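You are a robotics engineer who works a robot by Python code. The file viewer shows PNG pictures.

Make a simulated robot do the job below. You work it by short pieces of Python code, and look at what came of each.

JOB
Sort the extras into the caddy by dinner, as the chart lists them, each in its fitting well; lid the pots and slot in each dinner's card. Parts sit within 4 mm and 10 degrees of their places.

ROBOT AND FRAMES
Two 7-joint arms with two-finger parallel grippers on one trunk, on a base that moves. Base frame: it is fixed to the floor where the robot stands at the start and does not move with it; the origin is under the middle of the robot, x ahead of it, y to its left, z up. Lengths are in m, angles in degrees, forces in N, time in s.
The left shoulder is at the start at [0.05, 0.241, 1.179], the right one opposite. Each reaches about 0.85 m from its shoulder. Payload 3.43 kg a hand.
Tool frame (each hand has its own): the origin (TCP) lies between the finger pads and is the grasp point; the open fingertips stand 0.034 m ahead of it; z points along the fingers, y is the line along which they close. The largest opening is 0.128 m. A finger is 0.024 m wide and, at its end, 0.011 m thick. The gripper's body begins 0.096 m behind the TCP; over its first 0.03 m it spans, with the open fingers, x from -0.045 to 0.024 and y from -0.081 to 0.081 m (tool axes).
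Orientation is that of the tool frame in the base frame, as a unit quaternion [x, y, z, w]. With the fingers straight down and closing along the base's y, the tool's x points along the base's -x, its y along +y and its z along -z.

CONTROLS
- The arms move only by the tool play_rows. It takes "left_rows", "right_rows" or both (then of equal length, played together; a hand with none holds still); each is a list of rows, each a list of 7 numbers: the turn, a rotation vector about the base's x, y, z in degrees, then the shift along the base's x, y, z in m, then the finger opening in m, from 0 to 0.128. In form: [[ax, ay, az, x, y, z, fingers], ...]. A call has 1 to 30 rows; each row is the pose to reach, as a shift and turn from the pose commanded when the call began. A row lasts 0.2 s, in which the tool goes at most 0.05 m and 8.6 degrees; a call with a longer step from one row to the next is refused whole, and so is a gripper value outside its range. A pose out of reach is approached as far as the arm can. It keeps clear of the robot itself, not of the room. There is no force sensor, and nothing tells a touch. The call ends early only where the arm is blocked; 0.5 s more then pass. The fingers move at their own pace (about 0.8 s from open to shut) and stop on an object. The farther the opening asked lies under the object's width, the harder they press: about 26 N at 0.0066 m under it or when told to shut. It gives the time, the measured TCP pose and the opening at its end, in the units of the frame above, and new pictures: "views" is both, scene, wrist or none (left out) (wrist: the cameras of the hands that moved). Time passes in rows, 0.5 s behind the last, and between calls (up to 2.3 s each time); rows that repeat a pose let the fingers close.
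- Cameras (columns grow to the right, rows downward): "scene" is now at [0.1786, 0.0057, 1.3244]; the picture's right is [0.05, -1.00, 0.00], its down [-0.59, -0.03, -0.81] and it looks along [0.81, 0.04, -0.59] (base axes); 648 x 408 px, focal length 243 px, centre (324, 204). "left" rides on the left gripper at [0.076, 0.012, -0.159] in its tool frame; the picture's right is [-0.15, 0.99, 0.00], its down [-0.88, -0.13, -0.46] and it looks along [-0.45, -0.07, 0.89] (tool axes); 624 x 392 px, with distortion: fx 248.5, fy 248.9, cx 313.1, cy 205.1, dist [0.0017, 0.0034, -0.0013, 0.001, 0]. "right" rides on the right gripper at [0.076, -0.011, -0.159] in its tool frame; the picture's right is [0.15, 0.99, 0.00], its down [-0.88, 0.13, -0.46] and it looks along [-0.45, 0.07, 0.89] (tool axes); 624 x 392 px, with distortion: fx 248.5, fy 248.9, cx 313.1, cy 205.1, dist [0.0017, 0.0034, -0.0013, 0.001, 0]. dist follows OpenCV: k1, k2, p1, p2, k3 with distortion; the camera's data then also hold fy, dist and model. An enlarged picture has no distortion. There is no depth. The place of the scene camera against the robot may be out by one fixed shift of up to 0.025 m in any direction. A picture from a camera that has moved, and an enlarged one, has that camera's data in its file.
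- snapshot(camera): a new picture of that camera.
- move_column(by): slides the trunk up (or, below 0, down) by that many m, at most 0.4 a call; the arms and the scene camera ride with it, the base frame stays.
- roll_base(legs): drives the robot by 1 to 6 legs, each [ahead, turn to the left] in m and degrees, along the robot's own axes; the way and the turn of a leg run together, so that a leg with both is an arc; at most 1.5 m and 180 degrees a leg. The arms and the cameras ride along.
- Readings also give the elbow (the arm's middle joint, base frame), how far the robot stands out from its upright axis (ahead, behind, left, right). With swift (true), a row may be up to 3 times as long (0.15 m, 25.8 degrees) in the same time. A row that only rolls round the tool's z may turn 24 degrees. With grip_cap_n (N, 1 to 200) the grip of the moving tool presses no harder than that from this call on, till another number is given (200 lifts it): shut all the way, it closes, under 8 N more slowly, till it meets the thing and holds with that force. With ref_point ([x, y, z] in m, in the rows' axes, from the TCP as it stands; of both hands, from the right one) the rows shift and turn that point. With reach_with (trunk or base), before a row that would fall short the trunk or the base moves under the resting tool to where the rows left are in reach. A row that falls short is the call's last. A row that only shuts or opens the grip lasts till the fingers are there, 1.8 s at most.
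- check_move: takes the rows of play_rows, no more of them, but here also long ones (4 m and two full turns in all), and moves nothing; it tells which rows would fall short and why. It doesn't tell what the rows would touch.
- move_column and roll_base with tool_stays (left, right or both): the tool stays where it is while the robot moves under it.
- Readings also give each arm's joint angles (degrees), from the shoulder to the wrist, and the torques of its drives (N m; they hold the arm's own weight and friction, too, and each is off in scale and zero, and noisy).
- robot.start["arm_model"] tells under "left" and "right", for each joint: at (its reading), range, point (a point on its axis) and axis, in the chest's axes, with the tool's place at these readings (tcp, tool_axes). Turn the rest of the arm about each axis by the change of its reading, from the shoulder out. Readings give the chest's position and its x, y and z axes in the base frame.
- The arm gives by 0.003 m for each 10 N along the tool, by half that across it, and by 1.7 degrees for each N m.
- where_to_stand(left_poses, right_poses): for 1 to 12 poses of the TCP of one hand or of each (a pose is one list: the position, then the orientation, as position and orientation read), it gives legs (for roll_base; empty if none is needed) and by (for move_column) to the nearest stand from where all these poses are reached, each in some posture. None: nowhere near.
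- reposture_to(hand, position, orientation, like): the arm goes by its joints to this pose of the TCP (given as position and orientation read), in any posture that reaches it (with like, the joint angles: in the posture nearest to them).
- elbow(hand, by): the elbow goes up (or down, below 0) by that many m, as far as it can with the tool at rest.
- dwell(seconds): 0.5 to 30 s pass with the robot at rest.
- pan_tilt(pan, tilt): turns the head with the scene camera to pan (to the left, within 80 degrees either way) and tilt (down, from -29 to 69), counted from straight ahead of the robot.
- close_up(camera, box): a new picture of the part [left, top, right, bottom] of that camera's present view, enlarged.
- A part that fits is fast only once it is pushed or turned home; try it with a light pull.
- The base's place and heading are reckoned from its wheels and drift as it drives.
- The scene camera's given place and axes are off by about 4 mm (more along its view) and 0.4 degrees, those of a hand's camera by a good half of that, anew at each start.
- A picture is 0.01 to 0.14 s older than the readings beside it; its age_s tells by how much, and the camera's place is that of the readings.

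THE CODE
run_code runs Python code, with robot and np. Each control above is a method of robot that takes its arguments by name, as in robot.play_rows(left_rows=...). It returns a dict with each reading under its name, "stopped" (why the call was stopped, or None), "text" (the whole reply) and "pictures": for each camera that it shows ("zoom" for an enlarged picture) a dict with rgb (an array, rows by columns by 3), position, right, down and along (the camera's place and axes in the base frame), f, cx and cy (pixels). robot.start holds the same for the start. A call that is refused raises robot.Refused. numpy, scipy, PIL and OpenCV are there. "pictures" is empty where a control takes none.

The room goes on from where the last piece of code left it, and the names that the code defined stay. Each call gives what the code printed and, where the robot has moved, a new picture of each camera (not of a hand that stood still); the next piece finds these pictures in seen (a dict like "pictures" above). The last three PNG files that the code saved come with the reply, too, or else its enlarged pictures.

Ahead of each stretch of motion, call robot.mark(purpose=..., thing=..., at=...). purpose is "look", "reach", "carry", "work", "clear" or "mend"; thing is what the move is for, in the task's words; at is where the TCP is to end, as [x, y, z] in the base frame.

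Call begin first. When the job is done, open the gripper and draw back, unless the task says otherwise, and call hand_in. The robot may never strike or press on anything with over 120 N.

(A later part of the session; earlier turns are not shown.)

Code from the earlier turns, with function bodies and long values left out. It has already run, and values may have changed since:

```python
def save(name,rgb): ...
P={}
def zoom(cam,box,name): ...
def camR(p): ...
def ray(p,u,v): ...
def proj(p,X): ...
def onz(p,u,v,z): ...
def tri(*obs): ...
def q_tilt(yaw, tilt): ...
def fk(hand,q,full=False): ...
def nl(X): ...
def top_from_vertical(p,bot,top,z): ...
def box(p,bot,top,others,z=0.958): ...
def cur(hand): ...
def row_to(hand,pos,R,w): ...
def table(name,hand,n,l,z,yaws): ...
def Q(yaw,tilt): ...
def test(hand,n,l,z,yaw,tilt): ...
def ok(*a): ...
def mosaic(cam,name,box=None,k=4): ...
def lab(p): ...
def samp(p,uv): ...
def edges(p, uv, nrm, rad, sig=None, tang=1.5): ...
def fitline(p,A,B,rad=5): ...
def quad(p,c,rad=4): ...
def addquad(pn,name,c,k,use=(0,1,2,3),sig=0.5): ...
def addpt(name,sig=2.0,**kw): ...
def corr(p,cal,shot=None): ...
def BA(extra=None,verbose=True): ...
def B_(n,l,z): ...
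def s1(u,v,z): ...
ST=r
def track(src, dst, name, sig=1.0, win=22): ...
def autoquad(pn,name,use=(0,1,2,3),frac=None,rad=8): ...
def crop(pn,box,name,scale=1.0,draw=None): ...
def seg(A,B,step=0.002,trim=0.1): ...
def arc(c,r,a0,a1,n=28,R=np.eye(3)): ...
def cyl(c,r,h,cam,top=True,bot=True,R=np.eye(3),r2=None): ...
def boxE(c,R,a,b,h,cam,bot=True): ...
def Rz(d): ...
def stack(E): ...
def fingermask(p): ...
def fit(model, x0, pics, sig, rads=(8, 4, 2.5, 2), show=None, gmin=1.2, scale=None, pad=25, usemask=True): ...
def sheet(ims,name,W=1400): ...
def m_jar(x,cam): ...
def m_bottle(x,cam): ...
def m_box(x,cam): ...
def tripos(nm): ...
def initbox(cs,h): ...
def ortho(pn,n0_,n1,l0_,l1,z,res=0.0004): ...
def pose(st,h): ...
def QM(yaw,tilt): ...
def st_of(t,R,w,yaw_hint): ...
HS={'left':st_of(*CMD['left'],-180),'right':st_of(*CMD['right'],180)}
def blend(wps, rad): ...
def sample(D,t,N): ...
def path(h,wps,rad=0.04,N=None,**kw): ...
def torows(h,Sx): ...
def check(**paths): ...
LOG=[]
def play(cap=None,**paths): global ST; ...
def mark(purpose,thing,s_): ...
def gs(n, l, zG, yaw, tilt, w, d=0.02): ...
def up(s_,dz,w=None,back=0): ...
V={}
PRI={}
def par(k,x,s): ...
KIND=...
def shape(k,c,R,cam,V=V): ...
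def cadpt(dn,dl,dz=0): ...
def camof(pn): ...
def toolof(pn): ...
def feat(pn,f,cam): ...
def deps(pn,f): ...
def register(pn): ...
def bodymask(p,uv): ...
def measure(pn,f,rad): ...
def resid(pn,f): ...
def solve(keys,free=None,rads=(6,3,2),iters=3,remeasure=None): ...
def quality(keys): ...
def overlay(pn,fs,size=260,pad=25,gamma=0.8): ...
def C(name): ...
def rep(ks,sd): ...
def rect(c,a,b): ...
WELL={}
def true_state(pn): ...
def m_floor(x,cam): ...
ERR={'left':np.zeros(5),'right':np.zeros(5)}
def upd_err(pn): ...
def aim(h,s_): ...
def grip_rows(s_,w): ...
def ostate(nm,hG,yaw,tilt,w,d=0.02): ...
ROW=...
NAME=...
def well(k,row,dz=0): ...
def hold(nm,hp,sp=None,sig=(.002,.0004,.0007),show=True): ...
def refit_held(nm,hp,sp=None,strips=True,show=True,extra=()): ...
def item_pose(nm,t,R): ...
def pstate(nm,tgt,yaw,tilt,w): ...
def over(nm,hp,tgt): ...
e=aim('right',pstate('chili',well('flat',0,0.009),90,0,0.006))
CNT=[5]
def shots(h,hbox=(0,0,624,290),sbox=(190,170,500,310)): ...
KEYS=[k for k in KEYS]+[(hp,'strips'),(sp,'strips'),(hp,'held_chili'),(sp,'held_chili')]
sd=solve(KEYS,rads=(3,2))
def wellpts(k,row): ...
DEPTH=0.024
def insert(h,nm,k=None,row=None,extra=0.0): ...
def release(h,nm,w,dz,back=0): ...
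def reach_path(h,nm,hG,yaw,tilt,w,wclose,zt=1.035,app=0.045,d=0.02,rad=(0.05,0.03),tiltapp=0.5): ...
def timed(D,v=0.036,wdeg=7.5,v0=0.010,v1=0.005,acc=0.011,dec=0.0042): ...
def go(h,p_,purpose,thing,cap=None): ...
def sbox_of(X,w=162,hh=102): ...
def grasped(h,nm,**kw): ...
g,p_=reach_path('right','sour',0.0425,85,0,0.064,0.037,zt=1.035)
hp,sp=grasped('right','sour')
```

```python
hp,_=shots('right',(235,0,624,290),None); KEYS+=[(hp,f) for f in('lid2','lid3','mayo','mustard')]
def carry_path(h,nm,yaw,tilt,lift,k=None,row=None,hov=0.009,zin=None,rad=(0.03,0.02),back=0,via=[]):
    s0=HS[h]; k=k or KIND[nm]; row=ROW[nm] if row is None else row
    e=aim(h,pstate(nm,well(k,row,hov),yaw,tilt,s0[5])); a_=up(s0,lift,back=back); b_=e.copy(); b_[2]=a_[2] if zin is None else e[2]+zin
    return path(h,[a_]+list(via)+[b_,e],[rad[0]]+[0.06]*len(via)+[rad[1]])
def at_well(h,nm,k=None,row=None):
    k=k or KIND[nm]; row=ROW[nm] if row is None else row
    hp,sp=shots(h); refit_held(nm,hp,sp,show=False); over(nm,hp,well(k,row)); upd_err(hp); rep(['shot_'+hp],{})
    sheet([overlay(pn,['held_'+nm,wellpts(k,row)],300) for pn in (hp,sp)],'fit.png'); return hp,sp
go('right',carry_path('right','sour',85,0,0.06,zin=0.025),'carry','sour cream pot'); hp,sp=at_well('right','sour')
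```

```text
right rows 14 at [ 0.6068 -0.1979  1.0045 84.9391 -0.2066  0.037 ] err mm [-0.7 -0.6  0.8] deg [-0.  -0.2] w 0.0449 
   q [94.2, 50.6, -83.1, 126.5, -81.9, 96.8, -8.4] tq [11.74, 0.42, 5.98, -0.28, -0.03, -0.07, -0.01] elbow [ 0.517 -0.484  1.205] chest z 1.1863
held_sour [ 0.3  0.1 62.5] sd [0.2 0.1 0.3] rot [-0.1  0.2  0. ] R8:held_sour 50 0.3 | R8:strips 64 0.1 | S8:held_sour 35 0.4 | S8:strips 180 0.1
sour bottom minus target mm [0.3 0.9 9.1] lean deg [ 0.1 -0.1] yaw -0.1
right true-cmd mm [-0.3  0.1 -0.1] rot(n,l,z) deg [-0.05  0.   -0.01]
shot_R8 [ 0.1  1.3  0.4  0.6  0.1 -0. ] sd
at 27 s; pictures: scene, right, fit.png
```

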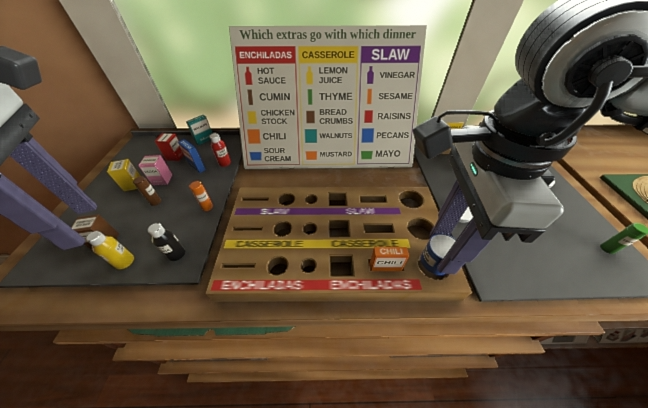

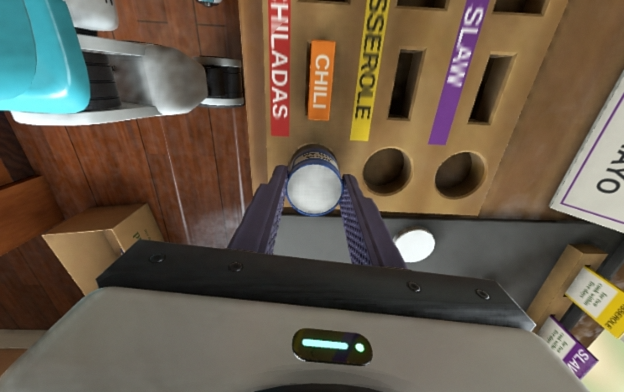

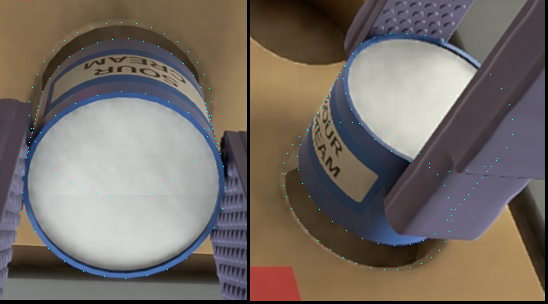

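```python
KEYS+=[(hp,'strips'),(sp,'strips'),(hp,'held_sour'),(sp,'held_sour')]
sd=solve(KEYS,rads=(3,2)); rep(['cal_right','cad','zm','shot_'+hp,'shot_R5','shot_R3'],{}); over('sour',hp,well('pot',0)); upd_err(hp)
insert('right','sour'); release('right','sour pot' and 'sour',0.060,0.04)
g,p_=reach_path('right','thyme',0.047,85,0,0.042,0.013,zt=1.04)
go('right',p_,'reach','thyme'); hp,sp=grasped('right','thyme')
```

```text
cal_right [-0.9 -0.  -5.6  2.2  0.2  2.3] sd 
cad [564.  151.5 932.9   1.4] sd 
zm [905.8] sd 
shot_R8 [ 0.1  0.8  0.3  0.4  0.1 -0. ] sd 
shot_R5 [-0.1  0.3 -0.3  0.2 -0.  -0.3] sd 
shot_R3 [ 0.1  0.1 -0.3  0.7 -0.5  0. ] sd 
sour bottom minus target mm [0.3 0.7 9. ] lean deg [ 0.1 -0.1] yaw -0.1
right true-cmd mm [-0.5 -0.3 -0.2] rot(n,l,z) deg [-0.05  0.01 -0.02]
right rows 5 at [ 0.6065 -0.1985  0.9717 84.9558 -0.3403  0.037 ] err mm [-1.  -1.5  2.2] deg [-0.1 -0.1] w 0.0449 
   q [90.4, 51.1, -85.5, 127.6, -87.0, 93.9, -8.3] tq [11.2, 0.49, 5.81, 0.17, -0.05, -0.02, -0.01] elbow [ 0.517 -0.484  1.191] chest z 1.1863
right rows 4 at [ 0.6065 -0.1985  1.0117 84.9558 -0.3403  0.06  ] err mm [-0.8 -1.  -0.1] deg [-0.1 -0.1] w 0.0597 
   q [94.4, 50.9, -82.7, 126.5, -81.5, 97.2, -8.6] tq [11.64, -0.8, 5.39, -0.91, -0.02, 0.11, 0.08] elbow [ 0.516 -0.481  1.209] chest z 1.1918
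right rows 18 at [ 0.6514 -0.5402  0.973  85.0167  0.0525  0.013 ] err mm [-0.3 -1.4  0.7] deg [-0.3  0. ] w 0.021 
   q [83.3, 85.3, -79.2, 93.2, -90.3, 94.1, -76.9] tq [8.53, 1.4, 6.8, -0.09, 0.02, 0.01, 0.04] elbow [ 0.352 -0.559  1.19 ] chest z 1.1918
by map [ 0.8  1.  68.6]
held_thyme [ 0.7  0.1 68.4] sd [0.2 0.1 0.6] rot [0.2 0.3 0. ] R9:held_thyme 55 0.4 | S9:held_thyme 44 0.3
right true-cmd mm [-1.3 -0.9  1.4] rot(n,l,z) deg [-0.03  0.01 -0.21]
at 34 s; pictures: scene, right, fit.png
```

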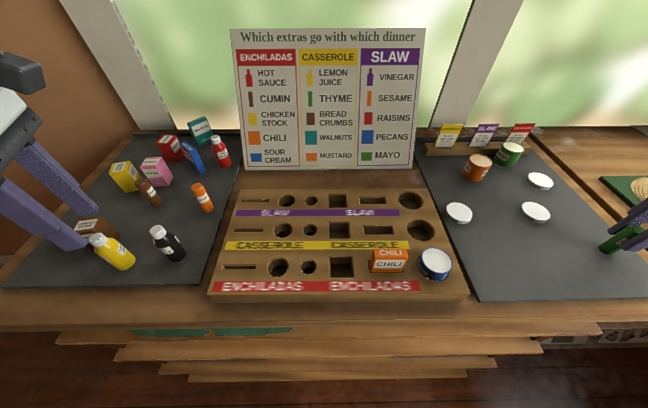

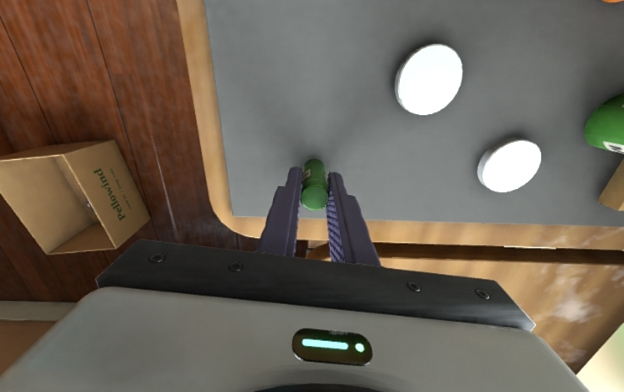

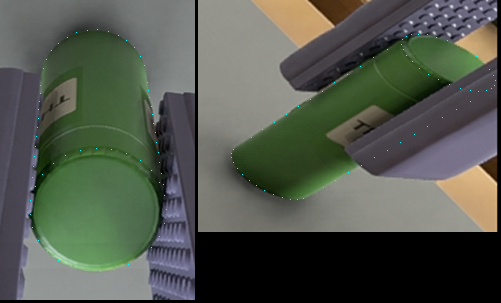

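```python
ERR['right']=np.array([-0.0006,-0.0002,0.0002,0,0])
go('right',carry_path('right','thyme',85,0,0.075,zin=0.04),'carry','thyme'); hp,sp=at_well('right','thyme')
```

```text
right rows 22 at [ 0.6802  0.0052  1.0101 85.     -0.1121  0.013 ] err mm [-1.  -0.7  0.2] deg [-0.3  0.2] w 0.021 
   q [94.8, 9.5, -85.7, 90.2, -85.2, 95.0, -3.6] tq [15.62, 0.09, 6.91, 0.09, 0.05, 0.05, 0.03] elbow [ 0.615 -0.286  1.218] chest z 1.1917
held_thyme [ 1.   0.1 68.1] sd [0.2 0.1 0.5] rot [ 0.2  0.1 -0. ] R10:held_thyme 61 0.3 | R10:strips 86 0.1 | S10:held_thyme 14 1.0 | S10:strips 174 0.1
thyme bottom minus target mm [ 0.6 -0.5  9.2] lean deg [ 0.1 -0.2] yaw -0.2
right true-cmd mm [ 0.1 -1.2  0.1] rot(n,l,z) deg [ 0.16  0.04 -0.28]
shot_R10 [ 0.2  0.4  0.1  0.8 -0.1  1.5] sd
at 39 s; pictures: scene, right, fit.png
```

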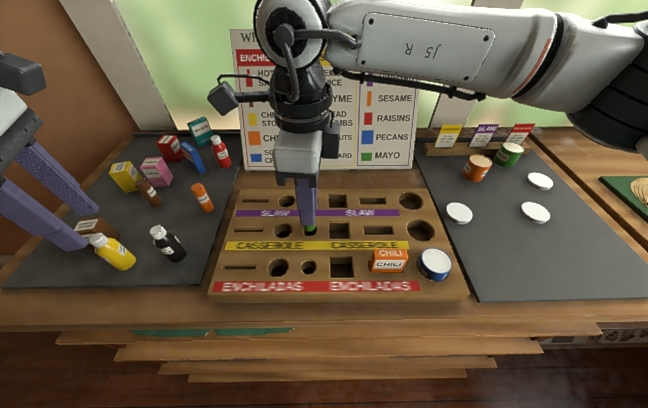

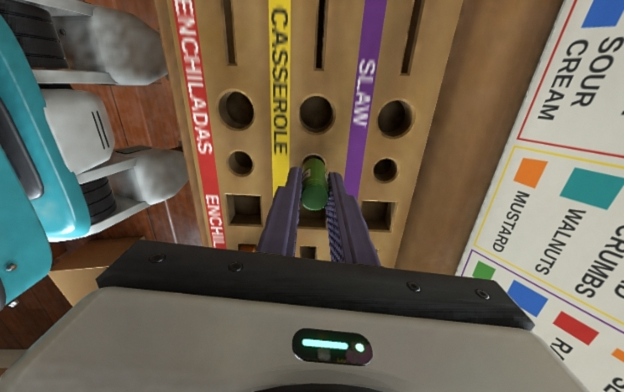

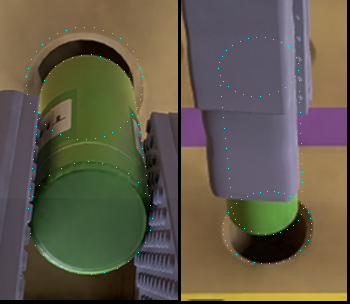

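```python
KEYS+=[(hp,'strips'),(hp,'held_thyme')]
insert('right','thyme'); release('right','thyme',0.036,0.05)
ERR['right']=np.array([-0.0006,-0.0006,0.0004,0,0])
g,p_=reach_path('right','mustard',0.0425,50,0,0.066,0.037,zt=1.025)
go('right',p_,'reach','mustard pot'); hp,sp=grasped('right','mustard')
```

```text
right rows 5 at [ 0.6796  0.0059  0.9771 85.2814 -0.2759  0.013 ] err mm [-1.3  0.1  1.2] deg [-0.1 -0.4] w 0.021 
   q [91.9, 9.3, -88.3, 90.8, -88.2, 92.5, -3.5] tq [14.62, -1.22, 6.68, -0.1, 0.23, -0.43, 0.03] elbow [ 0.612 -0.284  1.204] chest z 1.1917
right rows 5 at [ 0.6796  0.0059  1.0271 85.2814 -0.2759  0.036 ] err mm [-2.1 -0.9  0.8] deg [-0.1  0.3] w 0.0358 
   q [96.3, 9.5, -84.4, 90.2, -83.7, 96.6, -3.8] tq [14.49, 1.01, 6.52, -0.29, 0.03, 0.08, 0.06] elbow [ 0.614 -0.289  1.226] chest z 1.1917
right rows 20 at [ 0.8609 -0.3793  0.9679 50.      0.      0.037 ] err mm [-1.  -1.2  1.1] deg [-0.2  0.1] w 0.0442 
   q [89.8, 37.6, -86.4, 50.8, -92.2, 92.7, -36.6] tq [17.37, -0.7, 5.27, 0.48, 0.06, 0.02, 0.05] elbow [ 0.563 -0.429  1.19 ] chest z 1.1917
by map [ 1.2  0.8 62.8]
held_mustard [-0.7  0.2 62.6] sd [0.2 0.1 0.4] rot [-0.   0.1 -0. ] R11:held_mustard 66 0.3 | S11:held_mustard 57 0.2
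right true-cmd mm [-1.3 -0.5  0.7] rot(n,l,z) deg [ 0.06  0.19 -0.22]
at 47 s; pictures: scene, right, fit.png
```

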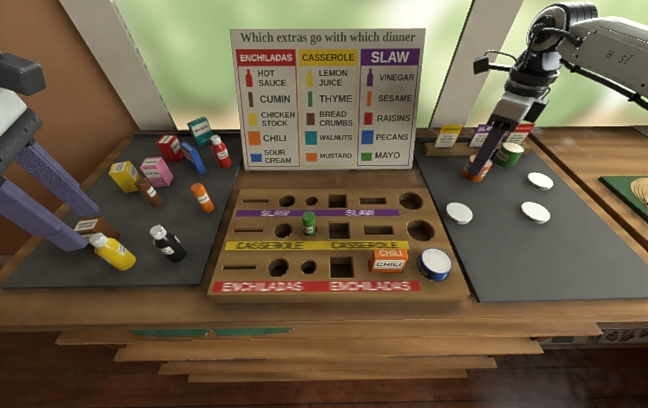

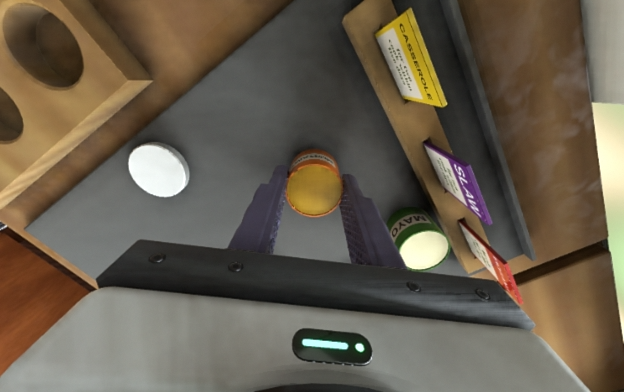

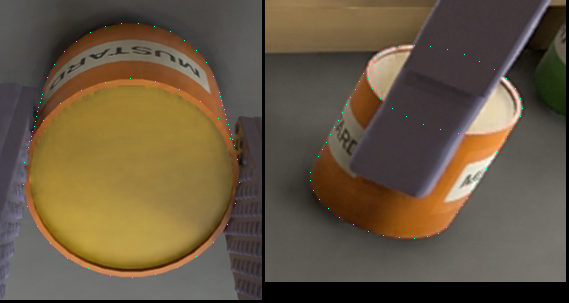

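```python
hpc,_=shots('right',(0,0,624,330),None); CARDPIC=hpc; KEYS+=[(hpc,'lid1'),(hpc,'mayo')]
go('right',carry_path('right','mustard',50,0,0.06,zin=0.025),'carry','mustard pot'); hp,sp=at_well('right','mustard')
```

```text
right rows 13 at [ 0.6817 -0.1973  1.0037 50.2184  0.0522  0.037 ] err mm [-1.5  0.5  1.1] deg [-0.  -0.1] w 0.044 
   q [94.3, 45.0, -86.1, 110.1, -84.8, 95.6, 15.2] tq [13.48, 0.07, 6.64, -0.84, -0.04, -0.07, 0.01] elbow [ 0.538 -0.465  1.211] chest z 1.1907
held_mustard [-0.6  0.2 62.4] sd [0.1 0.1 0.3] rot [ 0.  0. -0.] R13:held_mustard 63 0.3 | R13:strips 78 0.1 | S13:held_mustard 54 0.4 | S13:strips 179 0.1
mustard bottom minus target mm [1.5 0.5 8.5] lean deg [-0.1  0.1] yaw 0.4
right true-cmd mm [ 0.1 -0.1  0. ] rot(n,l,z) deg [-0.14  0.06  0.07]
shot_R13 [ 1.3 -0.5  0.7 -0.3 -0.6 -1.2] sd
at 50 s; pictures: scene, right, fit.png
```

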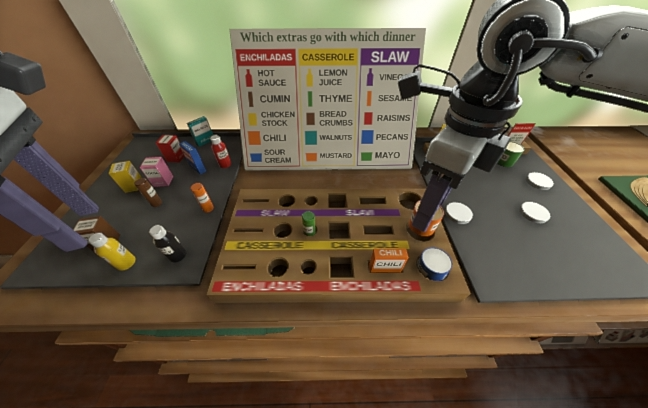

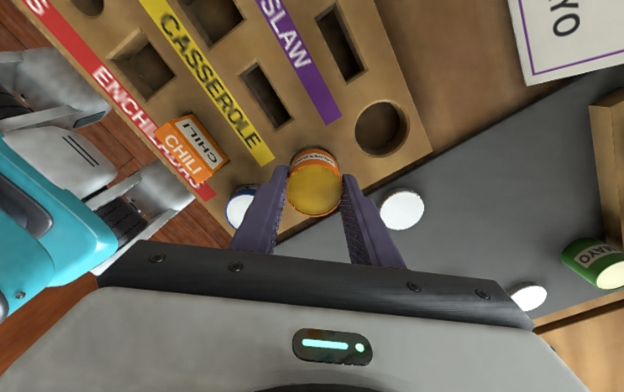

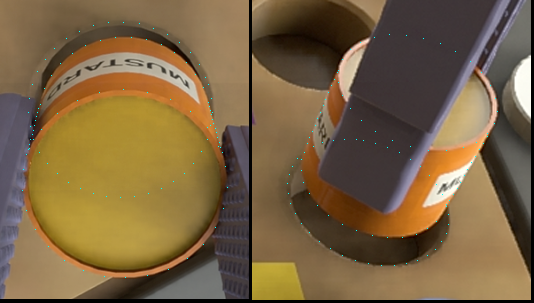

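```python
KEYS+=[(hp,'strips'),(sp,'strips'),(hp,'held_mustard'),(sp,'held_mustard')]
for k in V:
    if k.startswith('shot_') and k[5]!='S': PRI[k][1][:]=[.0007]*3+[.001]*3
def register(pn):
    p=P[pn]; lab(p); fingermask(p)
    if 'shot_'+pn not in V:
        par('shot_'+pn,np.zeros(6),[.0005]*3+[.0007]*3 if p['cam']=='scene' else [.0007]*3+[.001]*3)
        if p['cam']!='scene': par('w_'+pn,[p['state'][p['cam']+'_width']],[.0004])
sd=solve(KEYS,rads=(5,3,2)); rep(['cal_right','cad','zm','shot_'+hp,'o_mayo','shot_'+CARDPIC],{}); over('mustard',hp,well('pot',1)); upd_err(hp)
insert('right','mustard'); release('right','mustard',0.060,0.04)
E0={'right':np.array([-0.0004,-0.0004,0,0,0]),'left':np.array([-0.0007,-0.0015,0.0002,0,0])}; ERR['right']=E0['right'].copy()
g,p_=reach_path('right','mayo',0.0447,0,16,0.068,0.037,zt=1.02)
go('right',p_,'reach','mayo pot'); hp,sp=grasped('right','mayo'); ERR['right']=E0['right'].copy()
```

```text
cal_right [-0.9 -0.2 -5.4  2.5  0.2  2.8] sd 
cad [563.9 151.6 932.5   0.9] sd 
zm [905.5] sd 
shot_R13 [ 1.  -0.6  0.8 -0.3 -0.6 -1.6] sd 
o_mayo [ 913.  -482.7   -0. ] sd 
shot_R12 [ 0.3  0.8 -0.5  0.3 -0.4 -0.3] sd 
mustard bottom minus target mm [1.5 0.5 8.8] lean deg [-0.1  0.1] yaw 0.4
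right true-cmd mm [-0.2 -0.   0. ] rot(n,l,z) deg [-0.13  0.06  0.04]
right rows 5 at [ 0.6803 -0.1979  0.9711 50.1747  0.0522  0.037 ] err mm [-1.1  0.2  0.2] deg [ 0.1 -0.2] w 0.044 
   q [90.9, 45.6, -87.9, 111.3, -88.5, 92.4, 15.5] tq [13.68, 0.34, 6.75, 0.2, -0.04, -0.06, 0.05] elbow [ 0.536 -0.464  1.194] chest z 1.1907
right rows 4 at [ 0.6803 -0.1979  1.0111 50.1747  0.0522  0.06  ] err mm [-0.6 -0.1  1. ] deg [ 0.  -0.1] w 0.0601 
   q [94.6, 45.1, -84.9, 110.2, -84.1, 96.7, 15.4] tq [13.06, -0.93, 6.27, -0.67, 0.08, 0.08, -0.02] elbow [ 0.539 -0.461  1.209] chest z 1.1907
right rows 18 at [ 0.9079 -0.4823  0.9695  0.     16.      0.037 ] err mm [-0.6 -0.1  0. ] deg [ 0.2 -0.1] w 0.0445 
   q [87.7, 43.6, -82.9, 42.3, -94.9, 76.6, -1.6] tq [17.19, 0.19, 4.46, 0.43, 0.03, -0.35, 0.1] elbow [ 0.548 -0.456  1.188] chest z 1.1927
by map [-13.7   0.3  63.2]
held_mayo [-13.3   0.1  63.3] sd [0.2 0.2 0.4] rot [-0.  0. -0.] R14:held_mayo 63 0.2 | S14:held_mayo 45 0.4
right true-cmd mm [ 0.7 -0.2  0.6] rot(n,l,z) deg [-0.09  0.08  0.09]
at 57 s; pictures: scene, right, fit.png
```

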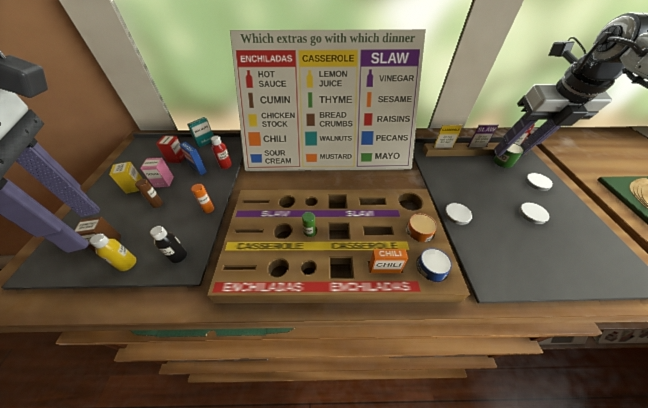

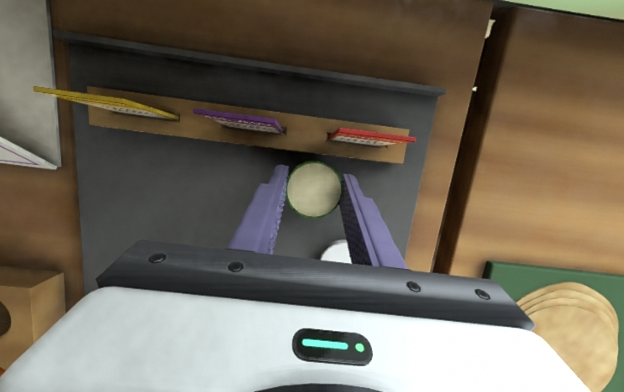

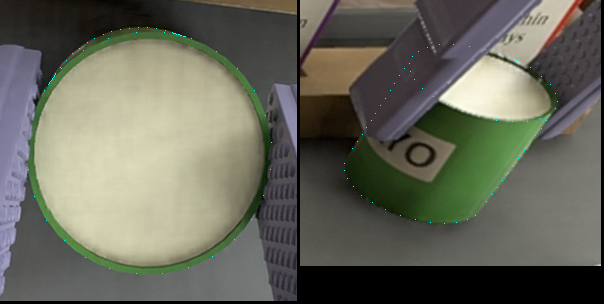

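```python
CARDPIC2,_=shots('right',(0,0,468,196),None)
go('right',carry_path('right','mayo',0,16,0.06,zin=0.025),'carry','mayo pot'); hp,sp=at_well('right','mayo')
```

```text
right rows 15 at [ 0.7496 -0.198   1.0061  0.     15.9506  0.037 ] err mm [-1.  -0.9  0.3] deg [ 0.1 -0.1] w 0.0445 
   q [93.9, 45.0, -86.9, 109.5, -99.9, 87.8, 64.3] tq [13.61, -0.62, 6.71, -0.7, -0.38, -0.24, 0.07] elbow [ 0.539 -0.462  1.205] chest z 1.1906
held_mayo [-13.3   0.2  63.5] sd [0.2 0.2 0.4] rot [-0.1 -0.1 -0. ] R16:held_mayo 63 0.2 | R16:strips 35 0.1 | S16:held_mayo 50 0.3 | S16:strips 179 0.1
mayo bottom minus target mm [ 0.1 -0.9  9. ] lean deg [-0.1  0.1] yaw 0.1
right true-cmd mm [-0.3 -1.2  0.2] rot(n,l,z) deg [-0.09  0.03  0.19]
shot_R16 [ 0.3 -1.3 -0.3 -1.1 -0.2 -1.9] sd
at 61 s; pictures: scene, right, fit.png
```

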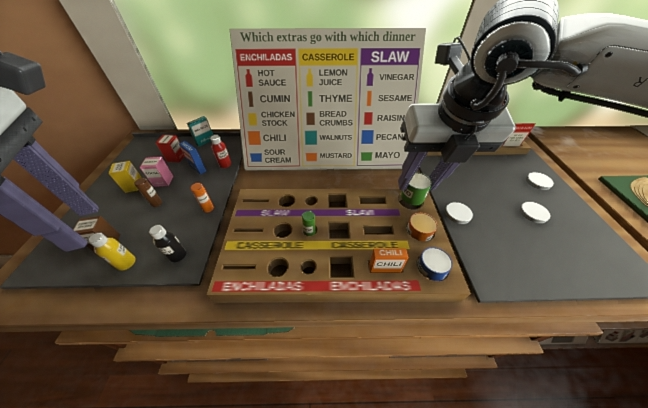

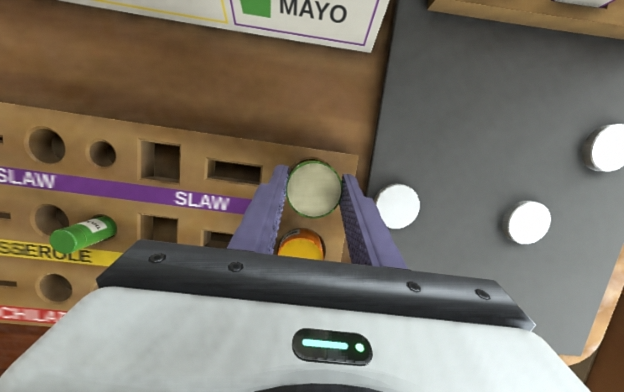

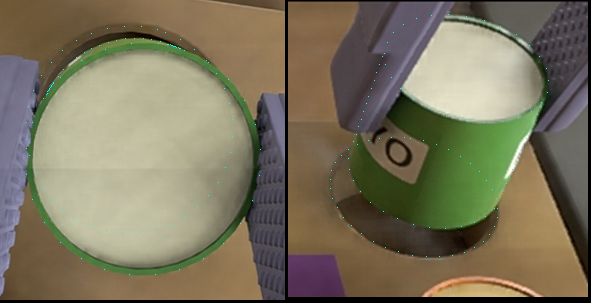

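```python
KEYS+=[(hp,'strips'),(sp,'strips'),(hp,'held_mayo'),(sp,'held_mayo'),(hp,'lid1'),(hp,'lid2'),(hp,'lid3')]
sd=solve(KEYS,rads=(5,3,2)); rep(['cal_right','cad','zm','shot_'+hp,'o_lid2'],{}); over('mayo',hp,well('pot',2)); upd_err(hp)
insert('right','mayo')
ERR['right']=E0['right'].copy()
s0=HS['right'].copy(); s0[5]=0.060; HS['right'][5]=0.060
wait=up(aim('right',ostate('lid2',0.0155,45,0,0.072)),0.06)
p_=np.vstack([s0[None],path('right',[up(s0,0.06),up(wait,0.03),wait],[0.025,0.03],v0=0.008)])
go('right',p_,'clear','mayo pot')
ERR['left']=E0['left'].copy()
g=aim('left',ostate('lemon',0.046,-70,0,0.048)); p_=path('left',[g]); p_=np.vstack([p_,p_[-1:],grip_rows(g,0.021)])
go('left',p_,'reach','lemon juice'); hp,sp=grasped('left','lemon'); ERR['left']=E0['left'].copy()
```

```text
cal_right [-0.7 -0.2 -5.5  2.5 -0.1  2.9] sd 
cad [563.9 151.7 932.8   1. ] sd 
zm [905.6] sd 
shot_R16 [-0.  -1.3 -0.8 -0.2  0.  -2.5] sd 
o_lid2 [ 739.4 -458.8   -0. ] sd 
mayo bottom minus target mm [-0.1 -0.8  8.7] lean deg [-0.  0.] yaw 0.0
right true-cmd mm [-0.6 -1.  -0.3] rot(n,l,z) deg [-0.04  0.04  0.16]
right rows 5 at [ 0.7497 -0.1973  0.9736 -0.1553 15.9409  0.037 ] err mm [ 0.  -0.2  0.9] deg [-0.2  0.1] w 0.0445 
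   q [90.5, 44.9, -88.7, 110.0, -103.6, 85.0, 65.9] tq [13.67, 0.38, 6.76, 0.25, -0.38, -0.22, 0.07] elbow [ 0.538 -0.459  1.19 ] chest z 1.1906
right rows 15 at [ 0.7398 -0.4584  1.0011 45.      0.      0.072 ] err mm [-0.6 -1.8 -0.2] deg [-0.3 -0.1] w 0.0719 
   q [92.9, 66.2, -85.2, 83.8, -89.7, 97.6, -27.0] tq [12.43, -0.27, 6.38, 0.39, -0.02, -0.02, 0.11] elbow [ 0.452 -0.527  1.196] chest z 1.1891
left rows 8 at [  0.6287   0.333    0.9714 -70.       0.       0.021 ] err mm [-0.6 -3.   0.7] deg [-0.4 -0.1] w 0.0287 
   q [117.5, 75.2, -116.9, 120.4, -84.4, 86.3, -26.9] tq [7.35, -4.3, 5.68, -0.74, 0.08, 0.0, 0.0] elbow [0.399 0.522 1.224] chest z 1.1891
by map [ 0.1 -0.4 66.7]
held_lemon [-1.1  0.  66.8] sd [0.2 0.1 0.5] rot [-0.  -0.1 -0. ] L17:held_lemon 76 0.3 | S17:held_lemon 39 0.3
left true-cmd mm [-0.8 -2.   0.9] rot(n,l,z) deg [ 0.03 -0.23 -0.2 ]
at 68 s; pictures: scene, right, left, fit.png
```

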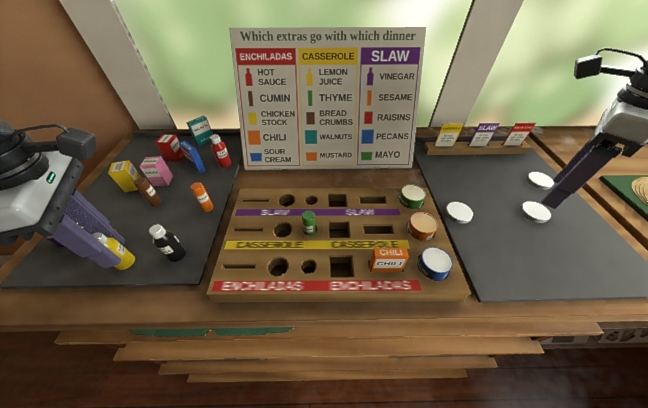

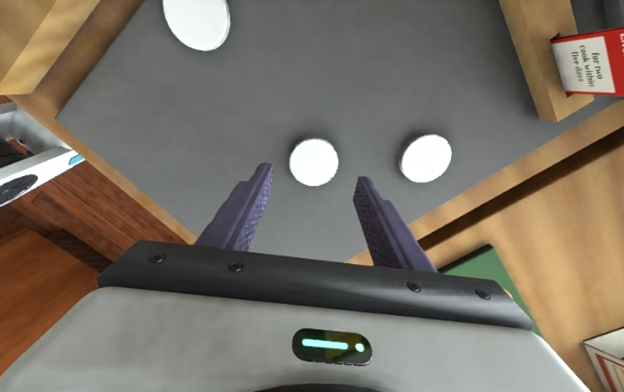

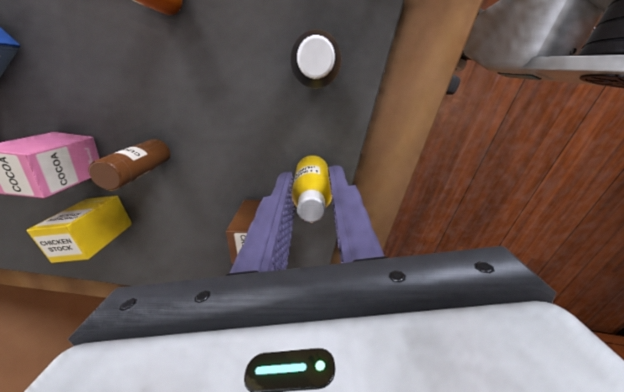

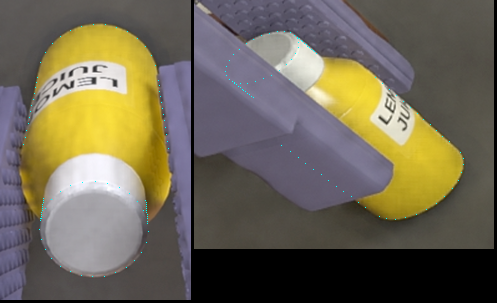

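```python
PLACED={'chili','sour','thyme','mustard','mayo'}
DIM=dict(jar=(0.011,0.066),bottle=(0.015,0.080),pot=(0.023,0.046),lid=(0.0255,0.009),sq=(0.0168,0.0168,0.058),flat=(0.025,0.0078,0.066),card=(0.025,0.002,0.075))
EXTRA={}
def obstacles(skip):
    out={}
    for nm,k in KIND.items():
        if nm in skip or k=='card': continue
        if nm in PLACED:
            if k=='lid': continue
            out[nm]=(nl(well(k,ROW[nm],-DEPTH)),np.pi/2,DIM[k] if k!='pot' else (0.0255,0.049))
        else: o=V['o_'+nm]; out[nm]=(np.array([o[0],o[1],V['zm'][0]]),o[2],DIM[k])
    out['caddy']=(np.array([0.674,-0.04,0.897]),0,(0.114,0.2,0.0358)); out['mat']=(np.array([0.8,0,0.85]),0,(0.4,0.8,0.0556))
    out.update({k:v for k,v in EXTRA.items() if k not in skip}); return out
def sdf(X,ob):
    c,a_,d=ob; Y=X-c; dz=np.maximum(Y[:,2]-d[-1],-Y[:,2])
    if len(d)==2: q=np.c_[np.hypot(Y[:,0],Y[:,1])-d[0],dz]
    else: u=Y[:,0]*np.cos(a_)+Y[:,1]*np.sin(a_); v=-Y[:,0]*np.sin(a_)+Y[:,1]*np.cos(a_); q=np.c_[np.abs(u)-d[0],np.abs(v)-d[1],dz]
    return np.linalg.norm(np.maximum(q,0),axis=1)+np.minimum(q.max(1),0)
def handpts(w):
    pts=[]
    for z in np.arange(0.034,-0.097,-0.005):
        th_=0.011 if z>0.008 else (0.016 if z>-0.03 else 0.02)
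        for x in(-0.012,-0.004,0.004,0.012):
            for y in(0,th_): pts+=[(x,w/2+y,z),(x,-w/2-y,z)]
    pts+=[(x,y,z) for x in(-0.045,-0.01,0.024) for y in np.linspace(-0.081,0.081,9) for z in(-0.096,-0.126)]
    pts+=[(0.076+a_,b_,-0.159+c_) for a_ in(-.02,.025) for b_ in(-.035,.035) for c_ in(-.02,.015)]
    return np.array(pts)
def clearance(h,p_,held=None,target=None,wmin=0.0):
    Sx=np.vstack([HS[h][None],p_]); D=np.vstack([np.linspace(Sx[i],Sx[i+1],5)[1:] for i in range(len(Sx)-1)]); obs=obstacles({held}); best={}
    for i,s_ in enumerate(D):
        R=Q(s_[3],s_[4]).as_matrix(); X=handpts(max(s_[5],wmin))@R.T+s_[:3]; sets=[('hand',X)]
        if held:
            c,Ro=item_pose(held,s_[:3],R); d=DIM[KIND[held]]; t=np.linspace(0,2*np.pi,16,endpoint=False)
            ring=np.c_[np.cos(t),np.sin(t)]*d[0] if len(d)==2 else np.array([(a_*d[0],b_*d[1]) for a_ in(-1,-.5,0,.5,1) for b_ in(-1,0,1)])
            sets.append(('item',np.vstack([np.c_[ring,np.full(len(ring),z)] for z in np.linspace(0,d[-1],6)])@Ro.T+c))
        for tag,X in sets:
            for nm,ob in obs.items():
                if tag=='item' and nm in('mat','rack') and i<8: continue
                if nm==target and s_[5]<HS_W.get(target,0): continue
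                v=sdf(X,ob).min()
                if v<best.get((tag,nm),(9,))[0]: best[tag,nm]=(v,i//4)
    print('  clear:',', '.join(f'{k[0]}-{k[1]} {v[0]*1000:.0f}@{v[1]}' for k,v in sorted(best.items(),key=lambda kv:kv[1][0])[:6]),'of',len(p_))
    return min(v[0] for v in best.values())
HS_W={}
p_=carry_path('left','lemon',-80,0,0.10,zin=0.055); clearance('left',p_,'lemon',wmin=0.03)
```

```text
clear: item-caddy 9@15, item-soy 16@6, hand-bread 16@0, item-thyme 26@12, hand-thyme 27@15, item-bread 30@0 of 16
at 68 s; pictures: none, as the robot has not moved
```

```python
go('left',p_,'carry','lemon juice'); hp,sp=at_well('left','lemon')
KEYS+=[(hp,'strips'),(sp,'strips'),(hp,'held_lemon'),(sp,'held_lemon')]
sd=solve(KEYS,rads=(5,3,2)); rep(['cal_left','cad','zm','shot_'+hp],{}); over('lemon',hp,well('bottle',1)); upd_err(hp)
```

```text
left rows 16 at [  0.6805   0.0561   1.0083 -80.      -0.0394   0.021 ] err mm [-0.3 -0.5 -0. ] deg [ 0.  -0.1] w 0.0285 
   q [113.2, 23.1, -107.9, 102.0, -70.7, 78.0, -6.6] tq [12.15, 1.28, 5.83, -2.0, -0.02, -0.11, 0.05] elbow [0.577 0.334 1.301] chest z 1.1902
held_lemon [-0.9  0.  66.7] sd [0.2 0.1 0.3] rot [-0.1 -0.2  0. ] L18:held_lemon 74 0.3 | L18:strips 88 0.1 | S18:held_lemon 36 0.4 | S18:strips 173 0.1
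lemon bottom minus target mm [ 0.5 -0.7  7.8] lean deg [0. 0.] yaw -9.8
left true-cmd mm [-0.3 -2.1 -1.1] rot(n,l,z) deg [ 0.04 -0.06  0.03]
shot_L18 [ 0.5 -0.7  0.   0.  -0.3 -0.5] sd 
cal_left [ 1.3 -0.7  1.5  0.4 -0.6 -5.6] sd 
cad [563.8 151.8 932.8   1.1] sd 
zm [905.6] sd 
shot_L18 [ 0.4 -0.5  0.   0.  -0.3 -0.4] sd 
lemon bottom minus target mm [ 0.5 -0.7  7.8] lean deg [0. 0.] yaw -9.8
left true-cmd mm [-0.3 -2.  -1.1] rot(n,l,z) deg [ 0.04 -0.06  0.04]
at 72 s; pictures: scene, left, fit.png
```

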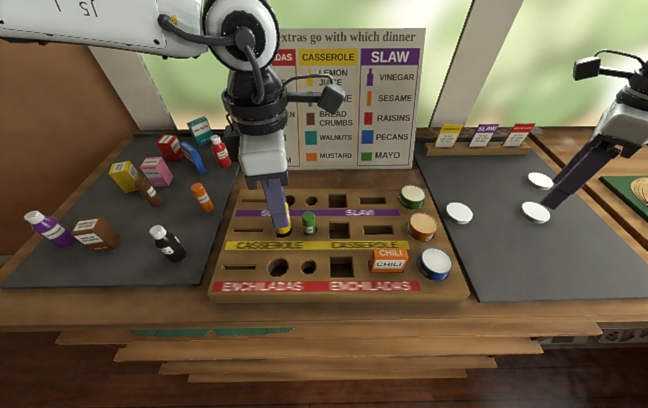

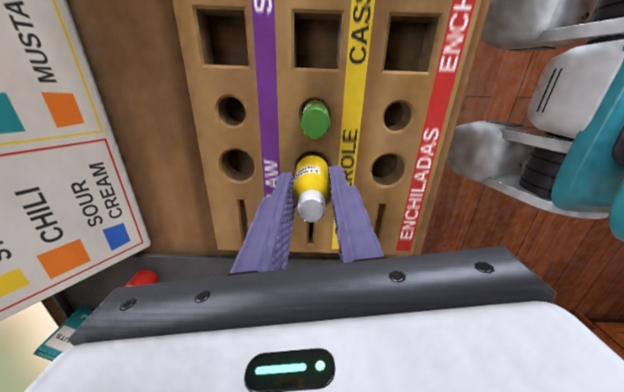

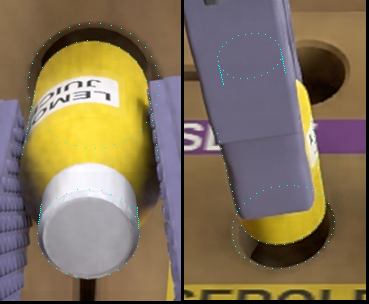

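```python
E0['left']=np.array([-0.0005,-0.0018,-0.0003,0,0])
WID=dict(jar=0.022,bottle=0.030,pot=0.046,sq=0.0334)
def put(h,nm,wopen,dz,back=0):
    insert(h,nm); PLACED.add(nm); release(h,nm,wopen,dz,back); ERR[h]=E0[h].copy()
def get(h,nm,hG,yaw,tilt,wid,margin=0.02,zt=1.04,cmin=0.004,d=0.02,**kw):
    g,p_=reach_path(h,nm,hG,yaw,tilt,wid+margin,wid-0.009,zt=zt,d=d,**kw)
    if clearance(h,p_[:-1])<cmin: raise RuntimeError('tight')
    go(h,p_,'reach',NAME[nm]); 
    if abs(ST[h+'_width']-wid)>0.004: raise RuntimeError('odd width')
    hp,sp=grasped(h,nm); ERR[h]=E0[h].copy(); return hp,sp
def bring(h,nm,yaw,tilt,lift,zin,cmin=0.005,**kw):
    p_=carry_path(h,nm,yaw,tilt,lift,zin=zin,**kw)
    if clearance(h,p_,nm,wmin=ST[h+'_width'])<cmin: raise RuntimeError('tight')
    go(h,p_,'carry',NAME[nm]); return at_well(h,nm)
put('left','lemon',0.044,0.063)
hp,sp=get('left','bread',0.046,np.degrees(V['o_bread'][2])-90,0,0.0334)
```

```text
left rows 5 at [  0.6801   0.0568   0.9768 -80.0385  -0.0584   0.021 ] err mm [-0.1 -1.1  0.9] deg [ 0.1 -0.1] w 0.0285 
   q [110.3, 23.0, -109.9, 103.0, -74.1, 75.1, -5.4] tq [12.19, 0.63, 5.87, -1.75, 0.0, -0.1, 0.02] elbow [0.585 0.331 1.285] chest z 1.1902
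left rows 5 at [  0.6801   0.0568   1.0398 -80.0385  -0.0584   0.044 ] err mm [-1.4 -0.7  0.7] deg [0.1 0.1] w 0.0437 
   q [116.2, 23.5, -106.0, 100.9, -67.4, 81.2, -7.8] tq [12.31, 0.17, 5.98, -2.82, 0.13, 0.04, -0.02] elbow [0.571 0.332 1.312] chest z 1.1901
  clear: hand-bread 9@12, hand-lemon 18@0, hand-soy 20@5, hand-mat 32@14, hand-thyme 45@0, hand-sesame 47@5 of 16
left rows 17 at [  0.6699   0.3906   0.9719 -79.2478   0.       0.0244] err mm [-2.8 -1.1 -0.3] deg [-0.1 -0.1] w 0.033 
   q [115.5, 74.9, -116.4, 106.4, -84.4, 86.6, -49.5] tq [7.99, -4.42, 6.05, -0.65, 0.06, 0.01, 0.02] elbow [0.398 0.521 1.225] chest z 1.1898
by map [ 1.8 -1.1 65.1]
held_bread [ 1.6 -0.1 65.5] sd [0.2 0.2 0.4] rot [-0.3  0.1  0.7] L19:held_bread 59 0.3 | S19:held_bread 67 0.2
left true-cmd mm [-1.5 -0.3 -1. ] rot(n,l,z) deg [ 0.12  0.   -0.  ]
at 79 s; pictures: scene, left, fit.png
```

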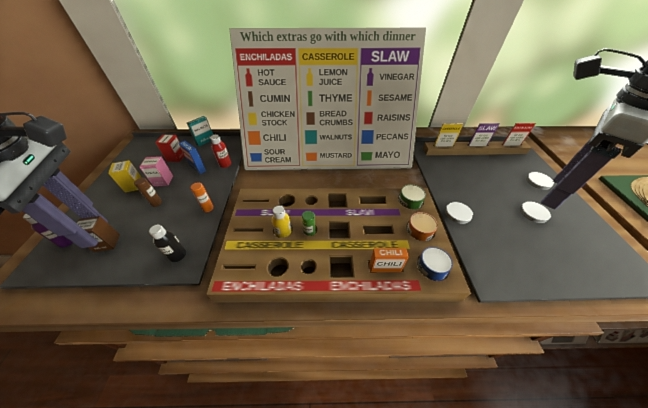

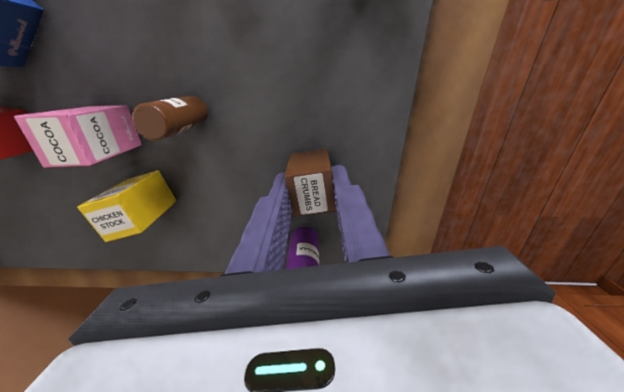

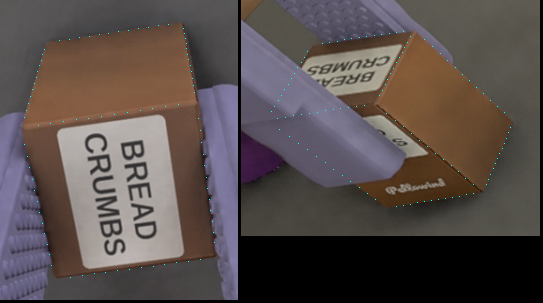

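```python
hp,sp=bring('left','bread',-90,0,0.10,0.063)
```

```text
clear: item-caddy 9@20, item-lemon 16@13, item-soy 20@8, item-thyme 24@17, hand-thyme 31@20, hand-mat 36@0 of 21
left rows 21 at [  0.6801  -0.0453   1.0076 -90.686   -0.3986   0.0244] err mm [-1.6 -3.1 -0.3] deg [-0.  -0.1] w 0.033 
   q [111.5, 4.9, -106.0, 88.0, -67.8, 78.2, -13.1] tq [12.19, 2.62, 5.6, -2.3, -0.03, -0.11, 0.05] elbow [0.598 0.235 1.3  ] chest z 1.1911
held_bread [ 1.7 -0.1 65.6] sd [0.1 0.2 0.3] rot [-0.3  0.1  0.6] L20:held_bread 58 0.2 | L20:strips 91 0.1 | S20:held_bread 74 0.5 | S20:strips 171 0.1
bread bottom minus target mm [-0.5 -0.7  8.4] lean deg [ 0. -0.] yaw -0.1
left true-cmd mm [-1.1 -2.5 -0.7] rot(n,l,z) deg [ 0.06 -0.05  0.04]
shot_L20 [-0.7  0.   0.3  0.4  0.2 -2.1] sd
at 84 s; pictures: scene, left, fit.png
```

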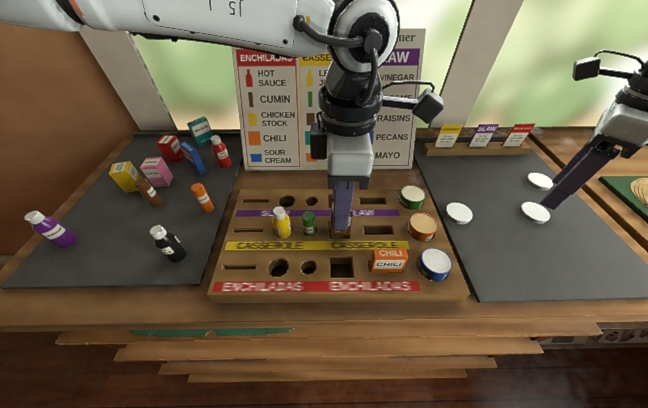

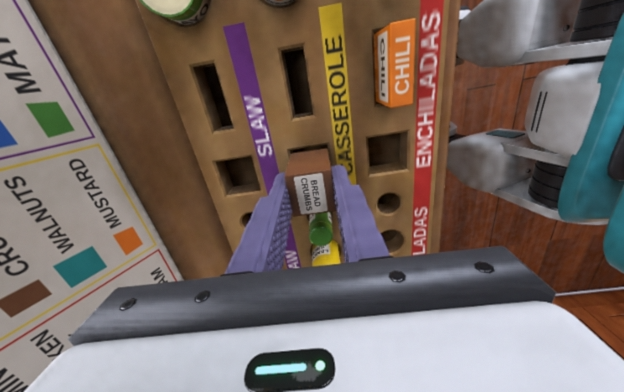

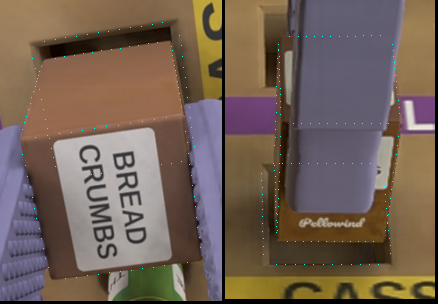

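```python
KEYS+=[(hp,'strips'),(hp,'held_bread')]
E0['left']=np.array([-0.0008,-0.0018,-0.0005,0,0])
put('left','bread',0.048,0.065)
hp,sp=get('left','vinegar',0.046,-85,0,0.030)
hp,sp=bring('left','vinegar',-85,0,0.10,0.063)
```

```text
left rows 5 at [  0.6806  -0.0446   0.9754 -90.6164  -0.3754   0.0244] err mm [-1.6 -0.5 -1.1] deg [-0.1 -0.1] w 0.033 
   q [108.6, 4.8, -108.2, 88.9, -70.7, 75.1, -12.1] tq [12.44, 2.41, 5.72, -2.18, 0.01, -0.05, 0.01] elbow [0.598 0.233 1.287] chest z 1.1911
left rows 5 at [  0.6806  -0.0446   1.0404 -90.6164  -0.3754   0.048 ] err mm [-0.4 -1.7  0.6] deg [-0.1 -0. ] w 0.0482 
   q [114.7, 5.4, -103.9, 86.6, -64.8, 81.5, -14.6] tq [11.96, 2.36, 5.52, -2.71, 0.1, 0.02, -0.02] elbow [0.591 0.237 1.316] chest z 1.1907
  clear: hand-vinegar 9@16, hand-lemon 20@3, hand-soy 20@9, hand-mat 33@19, hand-thyme 34@2, hand-bread 40@0 of 21
left rows 22 at [  0.6746   0.469    0.9721 -85.       0.       0.021 ] err mm [-2.3 -0.4  1.4] deg [-0.  -0.1] w 0.0287 
   q [114.7, 79.1, -115.6, 95.6, -85.7, 88.2, -69.7] tq [7.79, -4.85, 6.27, -0.46, 0.02, -0.05, 0.0] elbow [0.38  0.528 1.216] chest z 1.1929
by map [ 1.4  0.1 66.8]
held_vinegar [ 0.7  0.2 67. ] sd [0.2 0.1 0.5] rot [-0.1  0.1 -0. ] L21:held_vinegar 85 0.2 | S21:held_vinegar 65 0.2
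left true-cmd mm [-0.5 -0.5  0.3] rot(n,l,z) deg [-0.02 -0.06 -0.01]
  clear: item-caddy 9@19, hand-lemon 34@19, item-sesame 34@10, hand-mat 36@0, item-mat 37@19, hand-caddy 42@19 of 20
left rows 20 at [  0.7545   0.0583   1.0093 -85.      -0.069    0.021 ] err mm [-1.8 -0.5  0.3] deg [-0. -0.] w 0.0286 
   q [110.2, 18.4, -109.0, 83.7, -69.5, 80.5, -24.6] tq [14.14, 0.76, 6.06, -2.47, 0.05, -0.05, -0.02] elbow [0.589 0.307 1.287] chest z 1.1906
held_vinegar [ 0.8  0.2 66.8] sd [0.2 0.1 0.4] rot [-0.1  0.2 -0. ] L22:held_vinegar 88 0.3 | L22:strips 92 0.1 | S22:held_vinegar 38 1.0 | S22:strips 176 0.1
vinegar bottom minus target mm [-0.1  1.2  9.2] lean deg [0.2 0.1] yaw 0.0
left true-cmd mm [-0.8 -0.4 -0.5] rot(n,l,z) deg [-0.1 -0.   0.1]
shot_L22 [-0.5 -0.4  0.   1.2  0.2  1.2] sd
at 96 s; pictures: scene, left, fit.png
```

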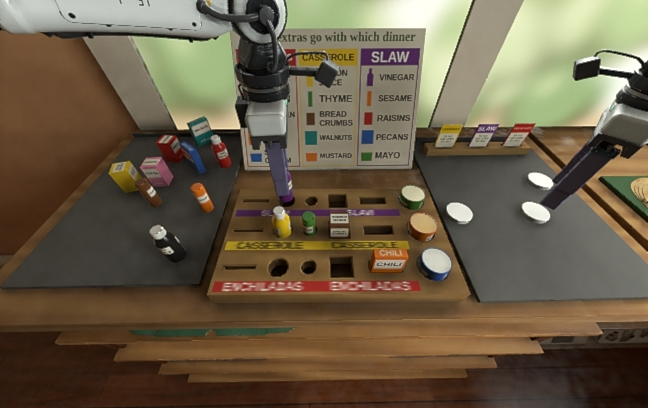

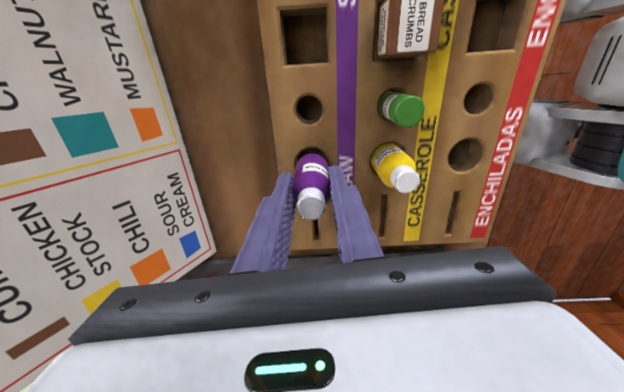

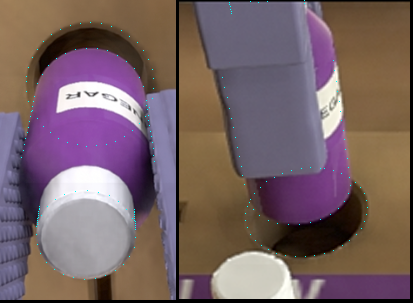

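```python
KEYS+=[(hp,'strips'),(hp,'held_vinegar')]
E0['left']=np.array([-0.0008,-0.0012,-0.0004,0,0])
put('left','vinegar',0.044,0.063)
hp,sp=get('left','sesame',0.046,-85,0,0.022)
hp,sp=bring('left','sesame',-85,0,0.10,0.066)
```

```text
left rows 5 at [  0.7545   0.057    0.9762 -85.0952  -0.1451   0.021 ] err mm [-0.7  1.   0.1] deg [0.1 0.1] w 0.0286 
   q [107.7, 17.7, -111.5, 84.3, -71.3, 76.4, -23.9] tq [13.79, 1.22, 5.84, -1.95, 0.03, -0.09, 0.0] elbow [0.593 0.303 1.276] chest z 1.1918
left rows 5 at [  0.7545   0.057    1.0392 -85.0952  -0.1451   0.044 ] err mm [-2.2 -0.8  0.6] deg [-0.1  0.2] w 0.0446 
   q [112.8, 18.0, -107.5, 82.3, -67.2, 83.5, -25.4] tq [13.69, 0.39, 5.74, -2.84, 0.12, 0.05, -0.04] elbow [0.587 0.306 1.303] chest z 1.1918
  clear: hand-sesame 9@7, hand-vinegar 17@0, hand-lemon 32@0, hand-mat 32@10, hand-caddy 53@10, hand-thyme 57@0 of 12
left rows 13 at [  0.7556   0.227    0.972  -85.       0.       0.013 ] err mm [-0.1 -2.2  0.4] deg [-0.2  0. ] w 0.0209 
   q [110.1, 42.3, -115.2, 92.8, -75.5, 78.4, -39.5] tq [12.42, -1.33, 5.98, -1.77, 0.04, -0.05, 0.0] elbow [0.537 0.425 1.264] chest z 1.1878
by map [-0.3  2.7 65.5]
held_sesame [-1.1 -0.  65.7] sd [0.2 0.1 0.5] rot [-0.2  0.1  0. ] L23:held_sesame 37 0.2 | S23:held_sesame 37 0.3
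left true-cmd mm [ 1.5 -1.4 -1.3] rot(n,l,z) deg [-0.11 -0.07 -0.1 ]
  clear: item-caddy 9@14, item-vinegar 19@9, hand-vinegar 24@13, hand-mat 36@0, item-mat 37@14, hand-caddy 41@14 of 15
left rows 15 at [  0.7545   0.0059   1.0079 -85.      -0.0395   0.013 ] err mm [-0.5 -0.5  0.2] deg [-0.2  0. ] w 0.0209 
   q [110.1, 9.3, -109.5, 76.7, -66.6, 79.9, -23.3] tq [13.46, 1.98, 5.47, -2.39, 0.03, -0.1, 0.0] elbow [0.599 0.263 1.29 ] chest z 1.1896
held_sesame [-0.9  0.  65.4] sd [0.2 0.1 0.4] rot [-0.3 -0.   0. ] L24:held_sesame 37 0.2 | L24:strips 85 0.1 | S24:held_sesame 24 0.8 | S24:strips 176 0.1
sesame bottom minus target mm [0.8 0.8 9.7] lean deg [0.1 0.1] yaw -0.0
left true-cmd mm [ 0.1 -0.1 -0.1] rot(n,l,z) deg [-0.01  0.1  -0.06]
shot_L24 [ 0.9 -0.2  0.2 -0.6 -0.4 -1.3] sd
at 106 s; pictures: scene, left, fit.png
```

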